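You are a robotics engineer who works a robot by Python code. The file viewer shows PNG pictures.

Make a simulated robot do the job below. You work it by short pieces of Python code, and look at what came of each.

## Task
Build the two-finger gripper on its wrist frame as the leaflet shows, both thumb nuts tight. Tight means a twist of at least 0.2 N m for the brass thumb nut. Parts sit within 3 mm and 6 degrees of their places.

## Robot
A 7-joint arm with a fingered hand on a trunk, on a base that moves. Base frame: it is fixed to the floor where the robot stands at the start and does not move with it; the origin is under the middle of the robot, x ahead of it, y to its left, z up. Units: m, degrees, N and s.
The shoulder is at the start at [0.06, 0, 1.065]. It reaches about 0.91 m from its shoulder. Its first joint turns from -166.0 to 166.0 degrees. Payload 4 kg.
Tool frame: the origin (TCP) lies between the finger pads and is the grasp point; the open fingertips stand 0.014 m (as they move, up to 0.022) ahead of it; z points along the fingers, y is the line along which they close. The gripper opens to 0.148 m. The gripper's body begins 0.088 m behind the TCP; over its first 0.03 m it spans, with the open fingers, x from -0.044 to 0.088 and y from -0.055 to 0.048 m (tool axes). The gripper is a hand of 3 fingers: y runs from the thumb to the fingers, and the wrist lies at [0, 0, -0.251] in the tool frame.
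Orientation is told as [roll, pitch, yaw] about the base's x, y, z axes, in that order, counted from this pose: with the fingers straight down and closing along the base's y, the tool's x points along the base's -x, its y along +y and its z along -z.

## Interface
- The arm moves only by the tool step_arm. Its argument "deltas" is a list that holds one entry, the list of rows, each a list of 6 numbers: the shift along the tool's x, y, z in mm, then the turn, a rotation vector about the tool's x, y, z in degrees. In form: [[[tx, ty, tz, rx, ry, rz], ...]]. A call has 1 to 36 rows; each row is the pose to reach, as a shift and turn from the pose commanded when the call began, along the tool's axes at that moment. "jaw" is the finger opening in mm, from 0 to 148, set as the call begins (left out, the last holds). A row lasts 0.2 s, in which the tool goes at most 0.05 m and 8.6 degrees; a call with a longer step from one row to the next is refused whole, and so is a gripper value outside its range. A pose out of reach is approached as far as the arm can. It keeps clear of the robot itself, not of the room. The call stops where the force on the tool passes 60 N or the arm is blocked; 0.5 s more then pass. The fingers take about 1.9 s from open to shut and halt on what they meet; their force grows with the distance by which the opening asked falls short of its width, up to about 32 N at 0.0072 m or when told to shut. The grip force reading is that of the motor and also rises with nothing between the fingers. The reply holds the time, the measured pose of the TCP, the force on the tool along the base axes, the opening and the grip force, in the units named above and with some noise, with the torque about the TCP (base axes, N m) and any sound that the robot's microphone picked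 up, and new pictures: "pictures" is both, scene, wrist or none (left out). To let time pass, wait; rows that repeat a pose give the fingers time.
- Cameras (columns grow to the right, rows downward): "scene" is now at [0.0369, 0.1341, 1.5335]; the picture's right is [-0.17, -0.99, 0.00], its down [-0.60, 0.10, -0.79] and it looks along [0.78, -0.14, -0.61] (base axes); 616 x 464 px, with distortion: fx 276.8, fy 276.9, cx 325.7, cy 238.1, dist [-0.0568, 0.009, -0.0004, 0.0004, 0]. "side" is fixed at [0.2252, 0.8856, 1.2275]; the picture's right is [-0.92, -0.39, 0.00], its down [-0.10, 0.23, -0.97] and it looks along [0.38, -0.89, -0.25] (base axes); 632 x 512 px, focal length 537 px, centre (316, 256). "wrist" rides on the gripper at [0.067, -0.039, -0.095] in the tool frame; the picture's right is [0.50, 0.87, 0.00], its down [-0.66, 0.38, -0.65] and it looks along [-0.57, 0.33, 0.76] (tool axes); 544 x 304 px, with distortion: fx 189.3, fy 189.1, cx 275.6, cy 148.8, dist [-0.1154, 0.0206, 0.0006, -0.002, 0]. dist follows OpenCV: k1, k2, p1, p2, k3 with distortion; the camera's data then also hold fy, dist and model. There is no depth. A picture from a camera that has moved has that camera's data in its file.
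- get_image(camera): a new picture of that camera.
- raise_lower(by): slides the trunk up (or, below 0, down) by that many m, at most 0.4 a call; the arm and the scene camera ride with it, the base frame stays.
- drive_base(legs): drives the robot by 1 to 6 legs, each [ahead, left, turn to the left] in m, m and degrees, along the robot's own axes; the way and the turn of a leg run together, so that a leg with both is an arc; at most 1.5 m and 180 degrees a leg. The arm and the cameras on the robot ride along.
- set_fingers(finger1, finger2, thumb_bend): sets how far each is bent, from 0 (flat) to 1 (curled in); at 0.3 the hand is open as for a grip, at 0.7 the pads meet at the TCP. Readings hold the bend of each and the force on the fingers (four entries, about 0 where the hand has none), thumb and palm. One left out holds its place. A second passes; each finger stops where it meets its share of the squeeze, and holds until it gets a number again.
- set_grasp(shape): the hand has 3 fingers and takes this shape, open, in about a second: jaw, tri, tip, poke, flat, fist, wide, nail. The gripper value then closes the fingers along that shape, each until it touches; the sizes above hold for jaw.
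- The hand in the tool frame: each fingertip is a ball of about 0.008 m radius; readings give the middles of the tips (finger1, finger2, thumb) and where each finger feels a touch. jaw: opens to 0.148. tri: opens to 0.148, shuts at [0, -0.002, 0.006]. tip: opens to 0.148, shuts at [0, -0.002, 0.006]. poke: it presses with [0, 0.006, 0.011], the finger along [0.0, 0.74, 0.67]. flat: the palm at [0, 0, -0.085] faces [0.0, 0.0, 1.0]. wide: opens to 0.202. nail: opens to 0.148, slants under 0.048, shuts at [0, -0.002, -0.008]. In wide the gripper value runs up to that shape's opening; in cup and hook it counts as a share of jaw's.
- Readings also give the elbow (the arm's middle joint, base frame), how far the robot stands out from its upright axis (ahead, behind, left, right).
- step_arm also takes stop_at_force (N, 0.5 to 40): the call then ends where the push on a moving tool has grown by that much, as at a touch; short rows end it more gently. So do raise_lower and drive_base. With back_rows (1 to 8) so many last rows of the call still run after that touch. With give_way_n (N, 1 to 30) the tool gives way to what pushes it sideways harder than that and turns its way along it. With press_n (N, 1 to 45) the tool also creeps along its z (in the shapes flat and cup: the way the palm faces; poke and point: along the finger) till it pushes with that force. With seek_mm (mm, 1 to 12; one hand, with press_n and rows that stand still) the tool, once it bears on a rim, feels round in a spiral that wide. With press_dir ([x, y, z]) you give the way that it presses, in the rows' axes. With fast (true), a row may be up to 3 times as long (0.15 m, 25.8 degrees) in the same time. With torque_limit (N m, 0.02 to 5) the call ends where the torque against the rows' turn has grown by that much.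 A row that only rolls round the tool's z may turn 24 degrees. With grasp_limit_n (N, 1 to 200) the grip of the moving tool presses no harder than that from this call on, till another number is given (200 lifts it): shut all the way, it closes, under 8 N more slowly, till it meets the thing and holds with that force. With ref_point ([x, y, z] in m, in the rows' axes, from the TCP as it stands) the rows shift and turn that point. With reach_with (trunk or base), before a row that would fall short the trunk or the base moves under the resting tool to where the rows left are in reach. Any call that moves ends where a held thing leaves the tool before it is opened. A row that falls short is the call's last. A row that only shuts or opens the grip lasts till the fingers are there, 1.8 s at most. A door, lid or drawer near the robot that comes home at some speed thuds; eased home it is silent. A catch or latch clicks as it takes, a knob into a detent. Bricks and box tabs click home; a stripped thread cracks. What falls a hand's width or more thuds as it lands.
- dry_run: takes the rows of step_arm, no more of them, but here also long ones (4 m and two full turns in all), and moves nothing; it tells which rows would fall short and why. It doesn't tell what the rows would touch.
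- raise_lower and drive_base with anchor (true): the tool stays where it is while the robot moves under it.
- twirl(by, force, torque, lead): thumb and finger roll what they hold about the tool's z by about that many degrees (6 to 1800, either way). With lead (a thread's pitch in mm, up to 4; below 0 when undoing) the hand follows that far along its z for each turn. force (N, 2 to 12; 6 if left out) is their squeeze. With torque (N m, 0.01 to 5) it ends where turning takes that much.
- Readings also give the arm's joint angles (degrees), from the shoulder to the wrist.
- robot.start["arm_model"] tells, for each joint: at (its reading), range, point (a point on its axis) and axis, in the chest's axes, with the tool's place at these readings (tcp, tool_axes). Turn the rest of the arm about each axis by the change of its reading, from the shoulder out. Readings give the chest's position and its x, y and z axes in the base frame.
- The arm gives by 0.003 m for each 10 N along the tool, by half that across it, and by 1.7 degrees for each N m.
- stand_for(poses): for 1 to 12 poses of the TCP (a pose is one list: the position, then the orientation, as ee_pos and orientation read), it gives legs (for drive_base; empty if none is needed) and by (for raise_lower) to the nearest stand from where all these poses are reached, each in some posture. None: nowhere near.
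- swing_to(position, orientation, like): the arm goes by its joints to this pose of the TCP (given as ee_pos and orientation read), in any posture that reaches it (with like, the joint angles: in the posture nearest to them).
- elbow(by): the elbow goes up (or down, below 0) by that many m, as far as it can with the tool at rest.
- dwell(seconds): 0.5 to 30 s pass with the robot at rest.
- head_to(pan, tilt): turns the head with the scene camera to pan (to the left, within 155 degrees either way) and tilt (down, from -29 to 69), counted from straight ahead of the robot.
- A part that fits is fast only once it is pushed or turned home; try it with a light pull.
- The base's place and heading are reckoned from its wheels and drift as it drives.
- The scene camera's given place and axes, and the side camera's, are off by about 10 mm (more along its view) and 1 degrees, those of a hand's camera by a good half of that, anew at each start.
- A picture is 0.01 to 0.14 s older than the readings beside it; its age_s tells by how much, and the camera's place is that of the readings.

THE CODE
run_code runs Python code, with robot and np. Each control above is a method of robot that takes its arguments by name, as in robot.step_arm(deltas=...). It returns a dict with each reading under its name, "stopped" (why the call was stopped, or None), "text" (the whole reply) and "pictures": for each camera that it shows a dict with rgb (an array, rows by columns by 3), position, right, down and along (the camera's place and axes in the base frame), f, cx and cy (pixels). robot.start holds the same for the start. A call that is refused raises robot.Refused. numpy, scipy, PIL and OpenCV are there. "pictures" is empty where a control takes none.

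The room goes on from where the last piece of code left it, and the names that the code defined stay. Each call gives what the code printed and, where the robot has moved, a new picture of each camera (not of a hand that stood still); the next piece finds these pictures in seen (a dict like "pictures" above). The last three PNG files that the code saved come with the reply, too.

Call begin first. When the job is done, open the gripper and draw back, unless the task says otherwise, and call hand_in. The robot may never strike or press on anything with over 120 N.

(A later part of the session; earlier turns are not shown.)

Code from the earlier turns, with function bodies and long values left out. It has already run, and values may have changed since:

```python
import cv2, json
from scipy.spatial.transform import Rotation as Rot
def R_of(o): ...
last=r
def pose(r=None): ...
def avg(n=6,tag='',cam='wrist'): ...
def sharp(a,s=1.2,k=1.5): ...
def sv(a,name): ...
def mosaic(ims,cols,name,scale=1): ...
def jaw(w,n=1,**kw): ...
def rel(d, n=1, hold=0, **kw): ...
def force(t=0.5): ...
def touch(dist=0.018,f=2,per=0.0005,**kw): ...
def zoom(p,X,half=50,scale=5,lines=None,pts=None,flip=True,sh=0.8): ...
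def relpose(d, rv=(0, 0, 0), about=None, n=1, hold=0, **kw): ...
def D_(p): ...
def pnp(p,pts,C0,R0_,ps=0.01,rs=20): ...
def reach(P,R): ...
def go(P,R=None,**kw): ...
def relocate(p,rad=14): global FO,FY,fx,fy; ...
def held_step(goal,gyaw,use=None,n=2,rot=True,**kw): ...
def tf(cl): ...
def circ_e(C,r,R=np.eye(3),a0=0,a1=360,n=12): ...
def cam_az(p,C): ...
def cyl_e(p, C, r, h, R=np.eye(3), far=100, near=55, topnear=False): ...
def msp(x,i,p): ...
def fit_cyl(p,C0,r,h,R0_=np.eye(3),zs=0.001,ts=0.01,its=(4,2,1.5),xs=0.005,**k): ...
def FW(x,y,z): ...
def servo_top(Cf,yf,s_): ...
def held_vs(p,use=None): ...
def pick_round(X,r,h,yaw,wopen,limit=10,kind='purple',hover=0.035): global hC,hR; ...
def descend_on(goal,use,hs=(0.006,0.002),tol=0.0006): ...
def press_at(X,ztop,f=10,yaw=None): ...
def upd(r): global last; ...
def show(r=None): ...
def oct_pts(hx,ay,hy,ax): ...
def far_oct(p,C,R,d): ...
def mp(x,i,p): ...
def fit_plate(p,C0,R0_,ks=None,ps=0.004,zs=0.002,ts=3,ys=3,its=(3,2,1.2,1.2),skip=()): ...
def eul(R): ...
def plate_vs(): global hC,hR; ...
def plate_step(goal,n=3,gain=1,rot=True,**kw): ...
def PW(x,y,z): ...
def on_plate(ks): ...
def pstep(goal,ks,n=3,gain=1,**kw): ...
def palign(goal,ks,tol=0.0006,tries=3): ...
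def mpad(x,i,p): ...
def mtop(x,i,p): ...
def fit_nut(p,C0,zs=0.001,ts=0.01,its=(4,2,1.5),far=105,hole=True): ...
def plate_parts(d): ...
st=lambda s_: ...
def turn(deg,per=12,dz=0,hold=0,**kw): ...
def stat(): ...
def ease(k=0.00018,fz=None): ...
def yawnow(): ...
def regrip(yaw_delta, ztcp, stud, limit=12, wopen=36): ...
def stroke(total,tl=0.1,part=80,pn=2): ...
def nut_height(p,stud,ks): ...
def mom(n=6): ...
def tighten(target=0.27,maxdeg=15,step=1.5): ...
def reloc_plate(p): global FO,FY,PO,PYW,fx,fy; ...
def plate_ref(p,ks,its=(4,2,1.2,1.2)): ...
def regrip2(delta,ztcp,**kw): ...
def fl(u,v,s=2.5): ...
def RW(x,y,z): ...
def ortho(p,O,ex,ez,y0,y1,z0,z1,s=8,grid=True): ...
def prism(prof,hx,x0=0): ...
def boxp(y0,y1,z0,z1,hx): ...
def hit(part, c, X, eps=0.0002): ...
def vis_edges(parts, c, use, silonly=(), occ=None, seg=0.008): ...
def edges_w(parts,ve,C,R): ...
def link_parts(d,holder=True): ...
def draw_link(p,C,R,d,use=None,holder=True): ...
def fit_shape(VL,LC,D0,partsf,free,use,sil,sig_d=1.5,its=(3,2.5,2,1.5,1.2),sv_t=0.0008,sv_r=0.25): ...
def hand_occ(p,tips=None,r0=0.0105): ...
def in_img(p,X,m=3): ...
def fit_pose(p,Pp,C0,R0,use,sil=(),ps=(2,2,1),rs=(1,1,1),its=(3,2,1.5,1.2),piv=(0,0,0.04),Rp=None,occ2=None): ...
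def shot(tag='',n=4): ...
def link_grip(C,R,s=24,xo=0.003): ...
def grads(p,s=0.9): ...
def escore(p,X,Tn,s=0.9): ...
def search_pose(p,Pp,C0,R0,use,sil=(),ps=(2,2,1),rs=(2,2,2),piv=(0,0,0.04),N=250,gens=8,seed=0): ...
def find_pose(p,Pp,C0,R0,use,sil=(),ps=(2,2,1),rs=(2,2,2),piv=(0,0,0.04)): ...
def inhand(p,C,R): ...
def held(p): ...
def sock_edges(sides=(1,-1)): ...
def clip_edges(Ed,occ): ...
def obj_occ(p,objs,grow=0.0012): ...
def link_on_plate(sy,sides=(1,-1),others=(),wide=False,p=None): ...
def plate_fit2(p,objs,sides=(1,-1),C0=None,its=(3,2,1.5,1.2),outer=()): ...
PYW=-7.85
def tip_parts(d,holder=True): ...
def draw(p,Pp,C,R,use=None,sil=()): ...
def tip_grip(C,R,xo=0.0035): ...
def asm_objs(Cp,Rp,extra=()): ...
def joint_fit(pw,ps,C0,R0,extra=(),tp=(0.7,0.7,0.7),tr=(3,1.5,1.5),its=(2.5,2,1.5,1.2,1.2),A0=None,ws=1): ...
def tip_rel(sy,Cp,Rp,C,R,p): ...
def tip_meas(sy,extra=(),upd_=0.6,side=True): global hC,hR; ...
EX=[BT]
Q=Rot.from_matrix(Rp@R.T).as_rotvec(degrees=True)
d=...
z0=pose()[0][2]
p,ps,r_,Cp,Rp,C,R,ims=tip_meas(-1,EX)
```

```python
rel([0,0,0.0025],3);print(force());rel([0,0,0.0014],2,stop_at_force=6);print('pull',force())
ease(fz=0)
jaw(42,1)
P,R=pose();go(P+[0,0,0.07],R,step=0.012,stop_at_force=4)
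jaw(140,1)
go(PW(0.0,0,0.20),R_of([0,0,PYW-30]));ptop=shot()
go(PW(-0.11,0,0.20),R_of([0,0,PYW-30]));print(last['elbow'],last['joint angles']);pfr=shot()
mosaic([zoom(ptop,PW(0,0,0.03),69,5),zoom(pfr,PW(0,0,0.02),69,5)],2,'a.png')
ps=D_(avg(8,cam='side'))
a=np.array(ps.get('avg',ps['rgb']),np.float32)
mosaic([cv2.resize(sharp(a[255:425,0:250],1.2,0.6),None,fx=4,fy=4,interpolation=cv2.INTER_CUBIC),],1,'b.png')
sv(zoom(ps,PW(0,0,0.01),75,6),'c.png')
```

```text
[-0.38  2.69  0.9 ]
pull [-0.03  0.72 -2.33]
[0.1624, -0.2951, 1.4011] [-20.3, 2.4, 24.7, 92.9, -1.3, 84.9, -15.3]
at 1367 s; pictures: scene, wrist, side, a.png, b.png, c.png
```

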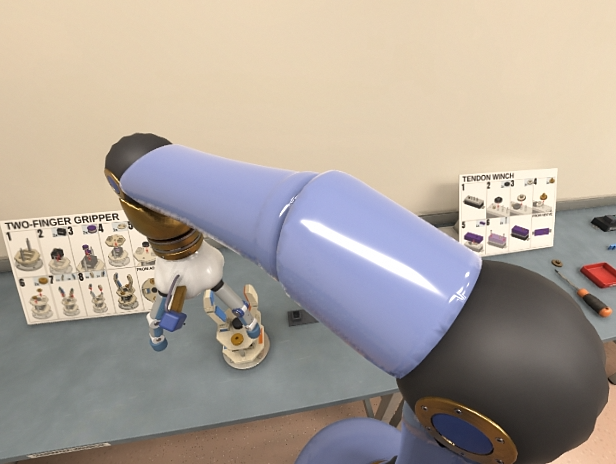

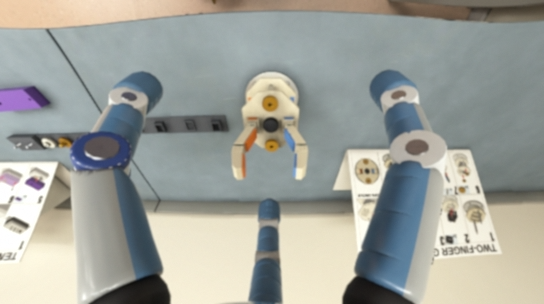

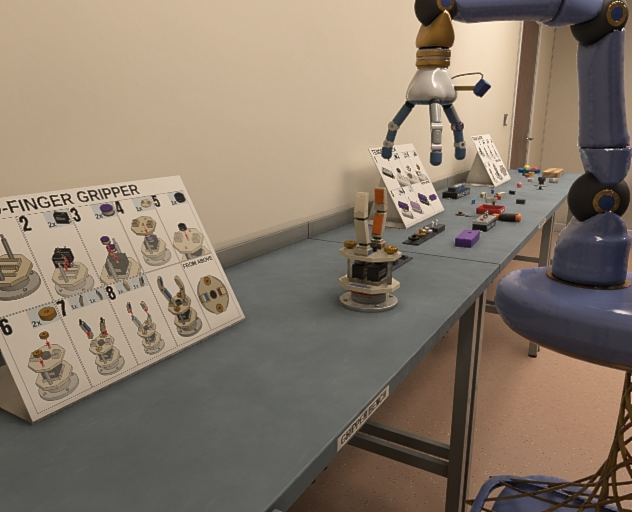

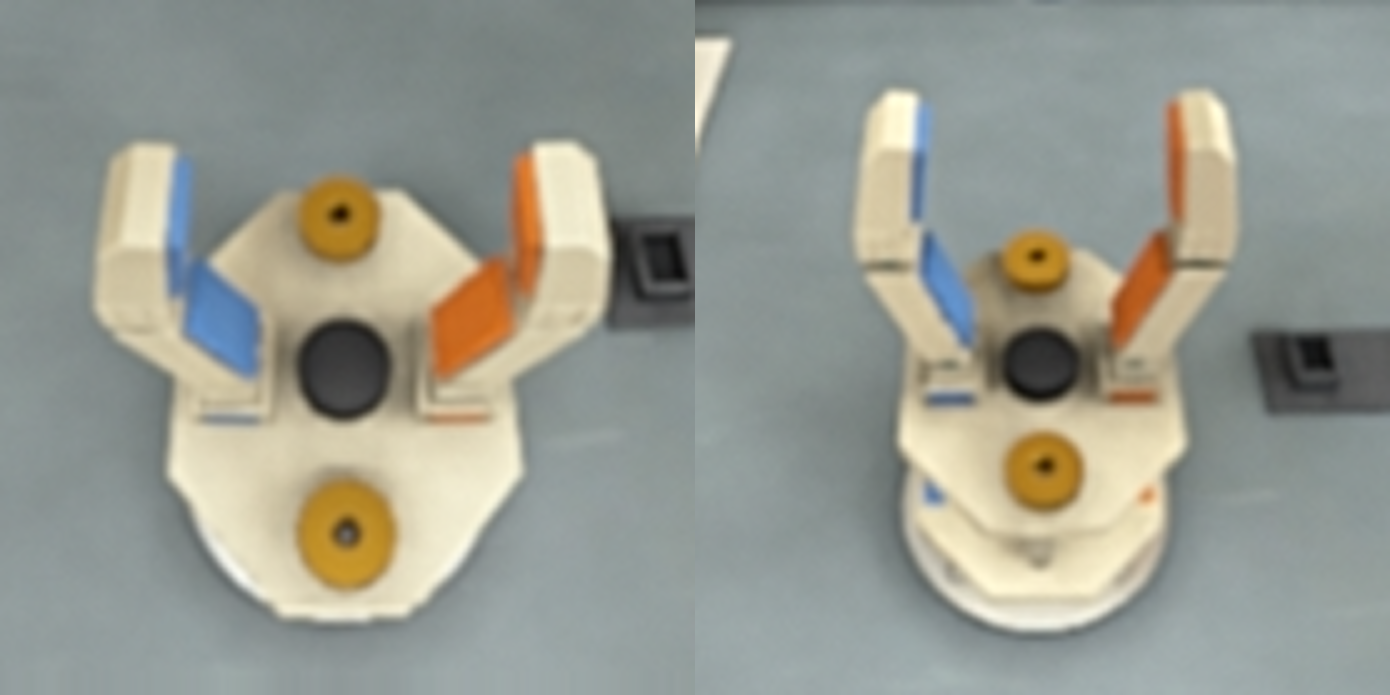

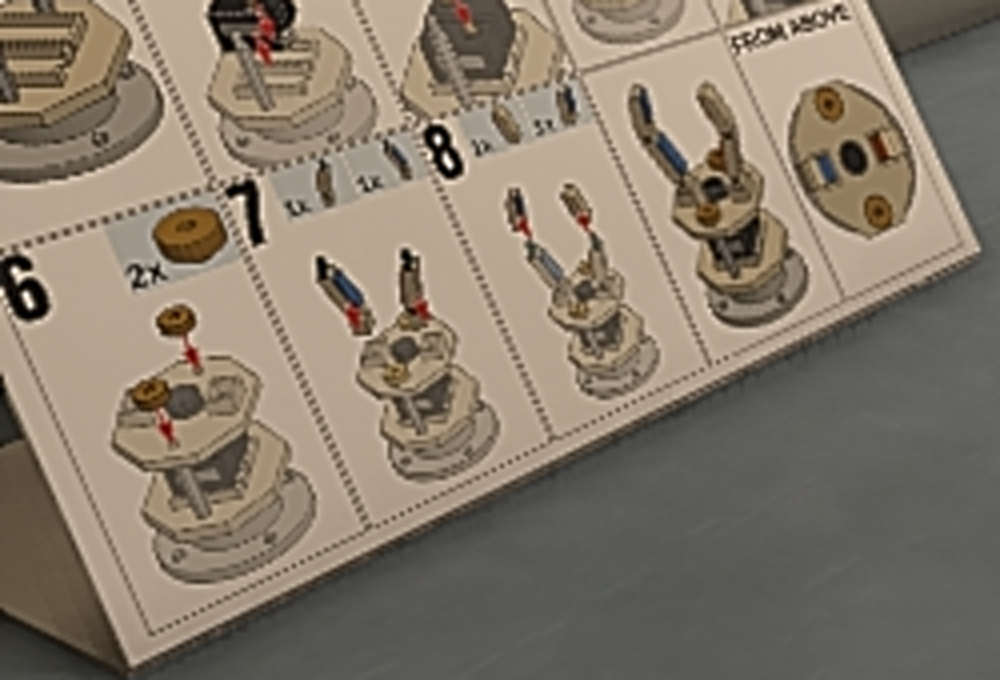

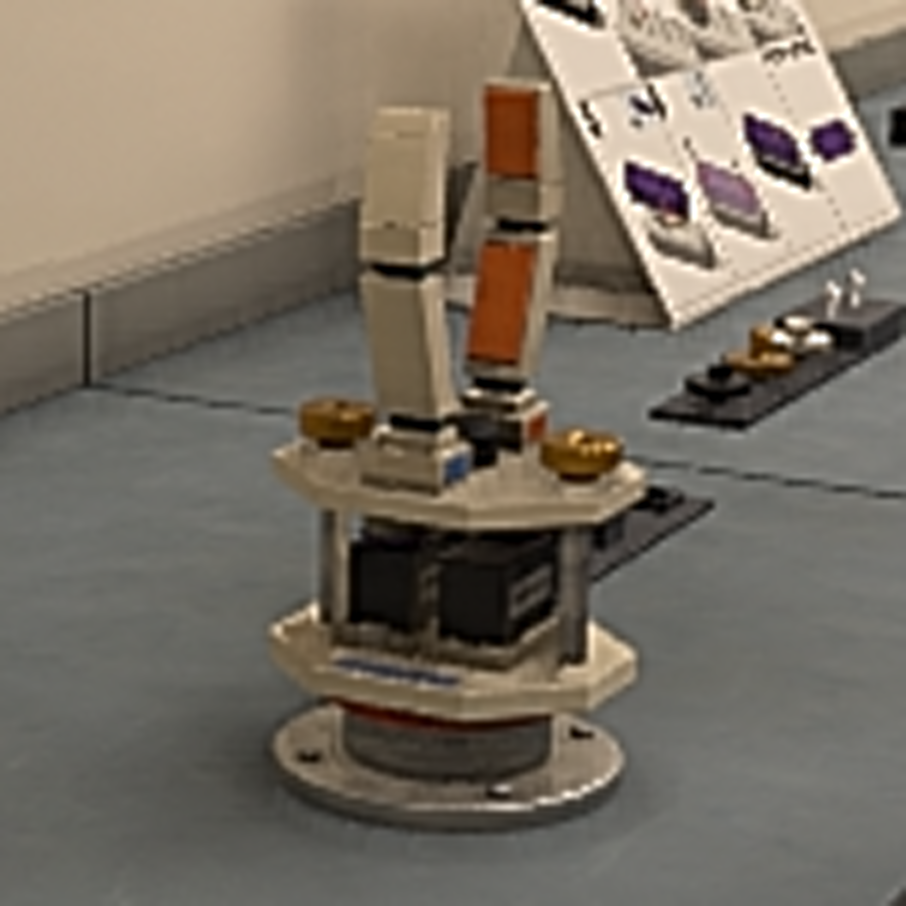

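```python
P,R=pose()
go([0.47,-0.45,1.2],R_of([0,0,PYW-30]))
upd(robot.dwell(seconds=2));show()
ps=D_(avg(6,cam='side'))
sv(zoom(ps,PW(0,0,0.01),75,5),'c.png')
```

```text
t 1371.4 pos [0.4717, -0.4522, 1.1991] ori [0.0, 0.1, -37.8] F [0.04, 0.0, 0.29] M [0.0, 0.0, 0.02] w 0.1412 gf 0.0 stop
at 1371 s; pictures: scene, wrist, side, c.png
```

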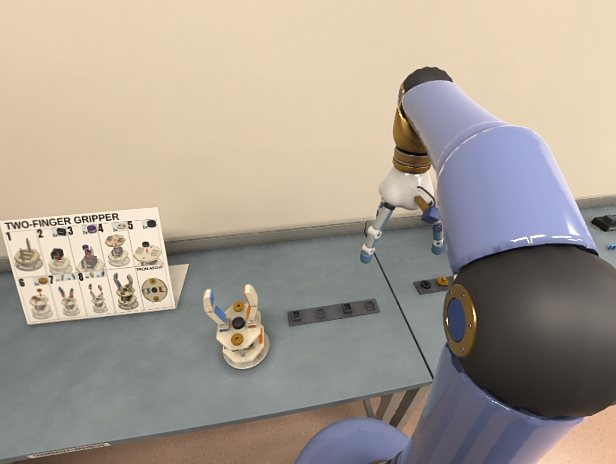

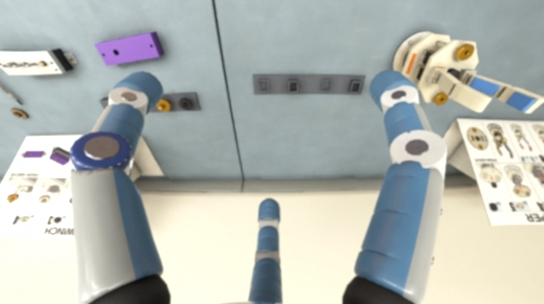

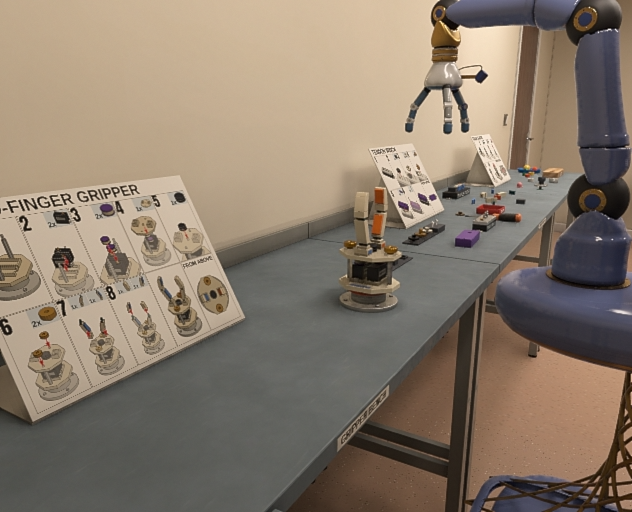

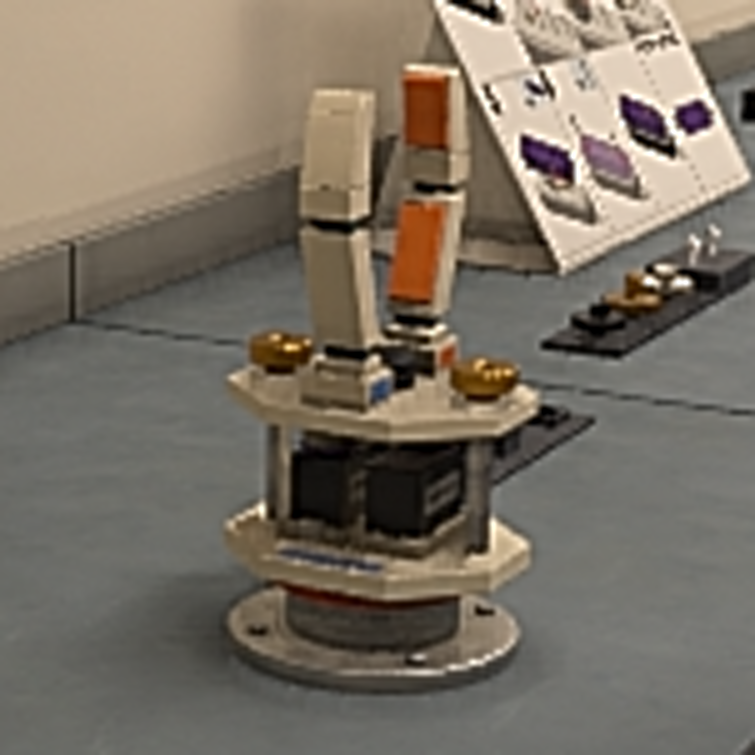

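Request:
hand_in()

```text
Handed in.
```

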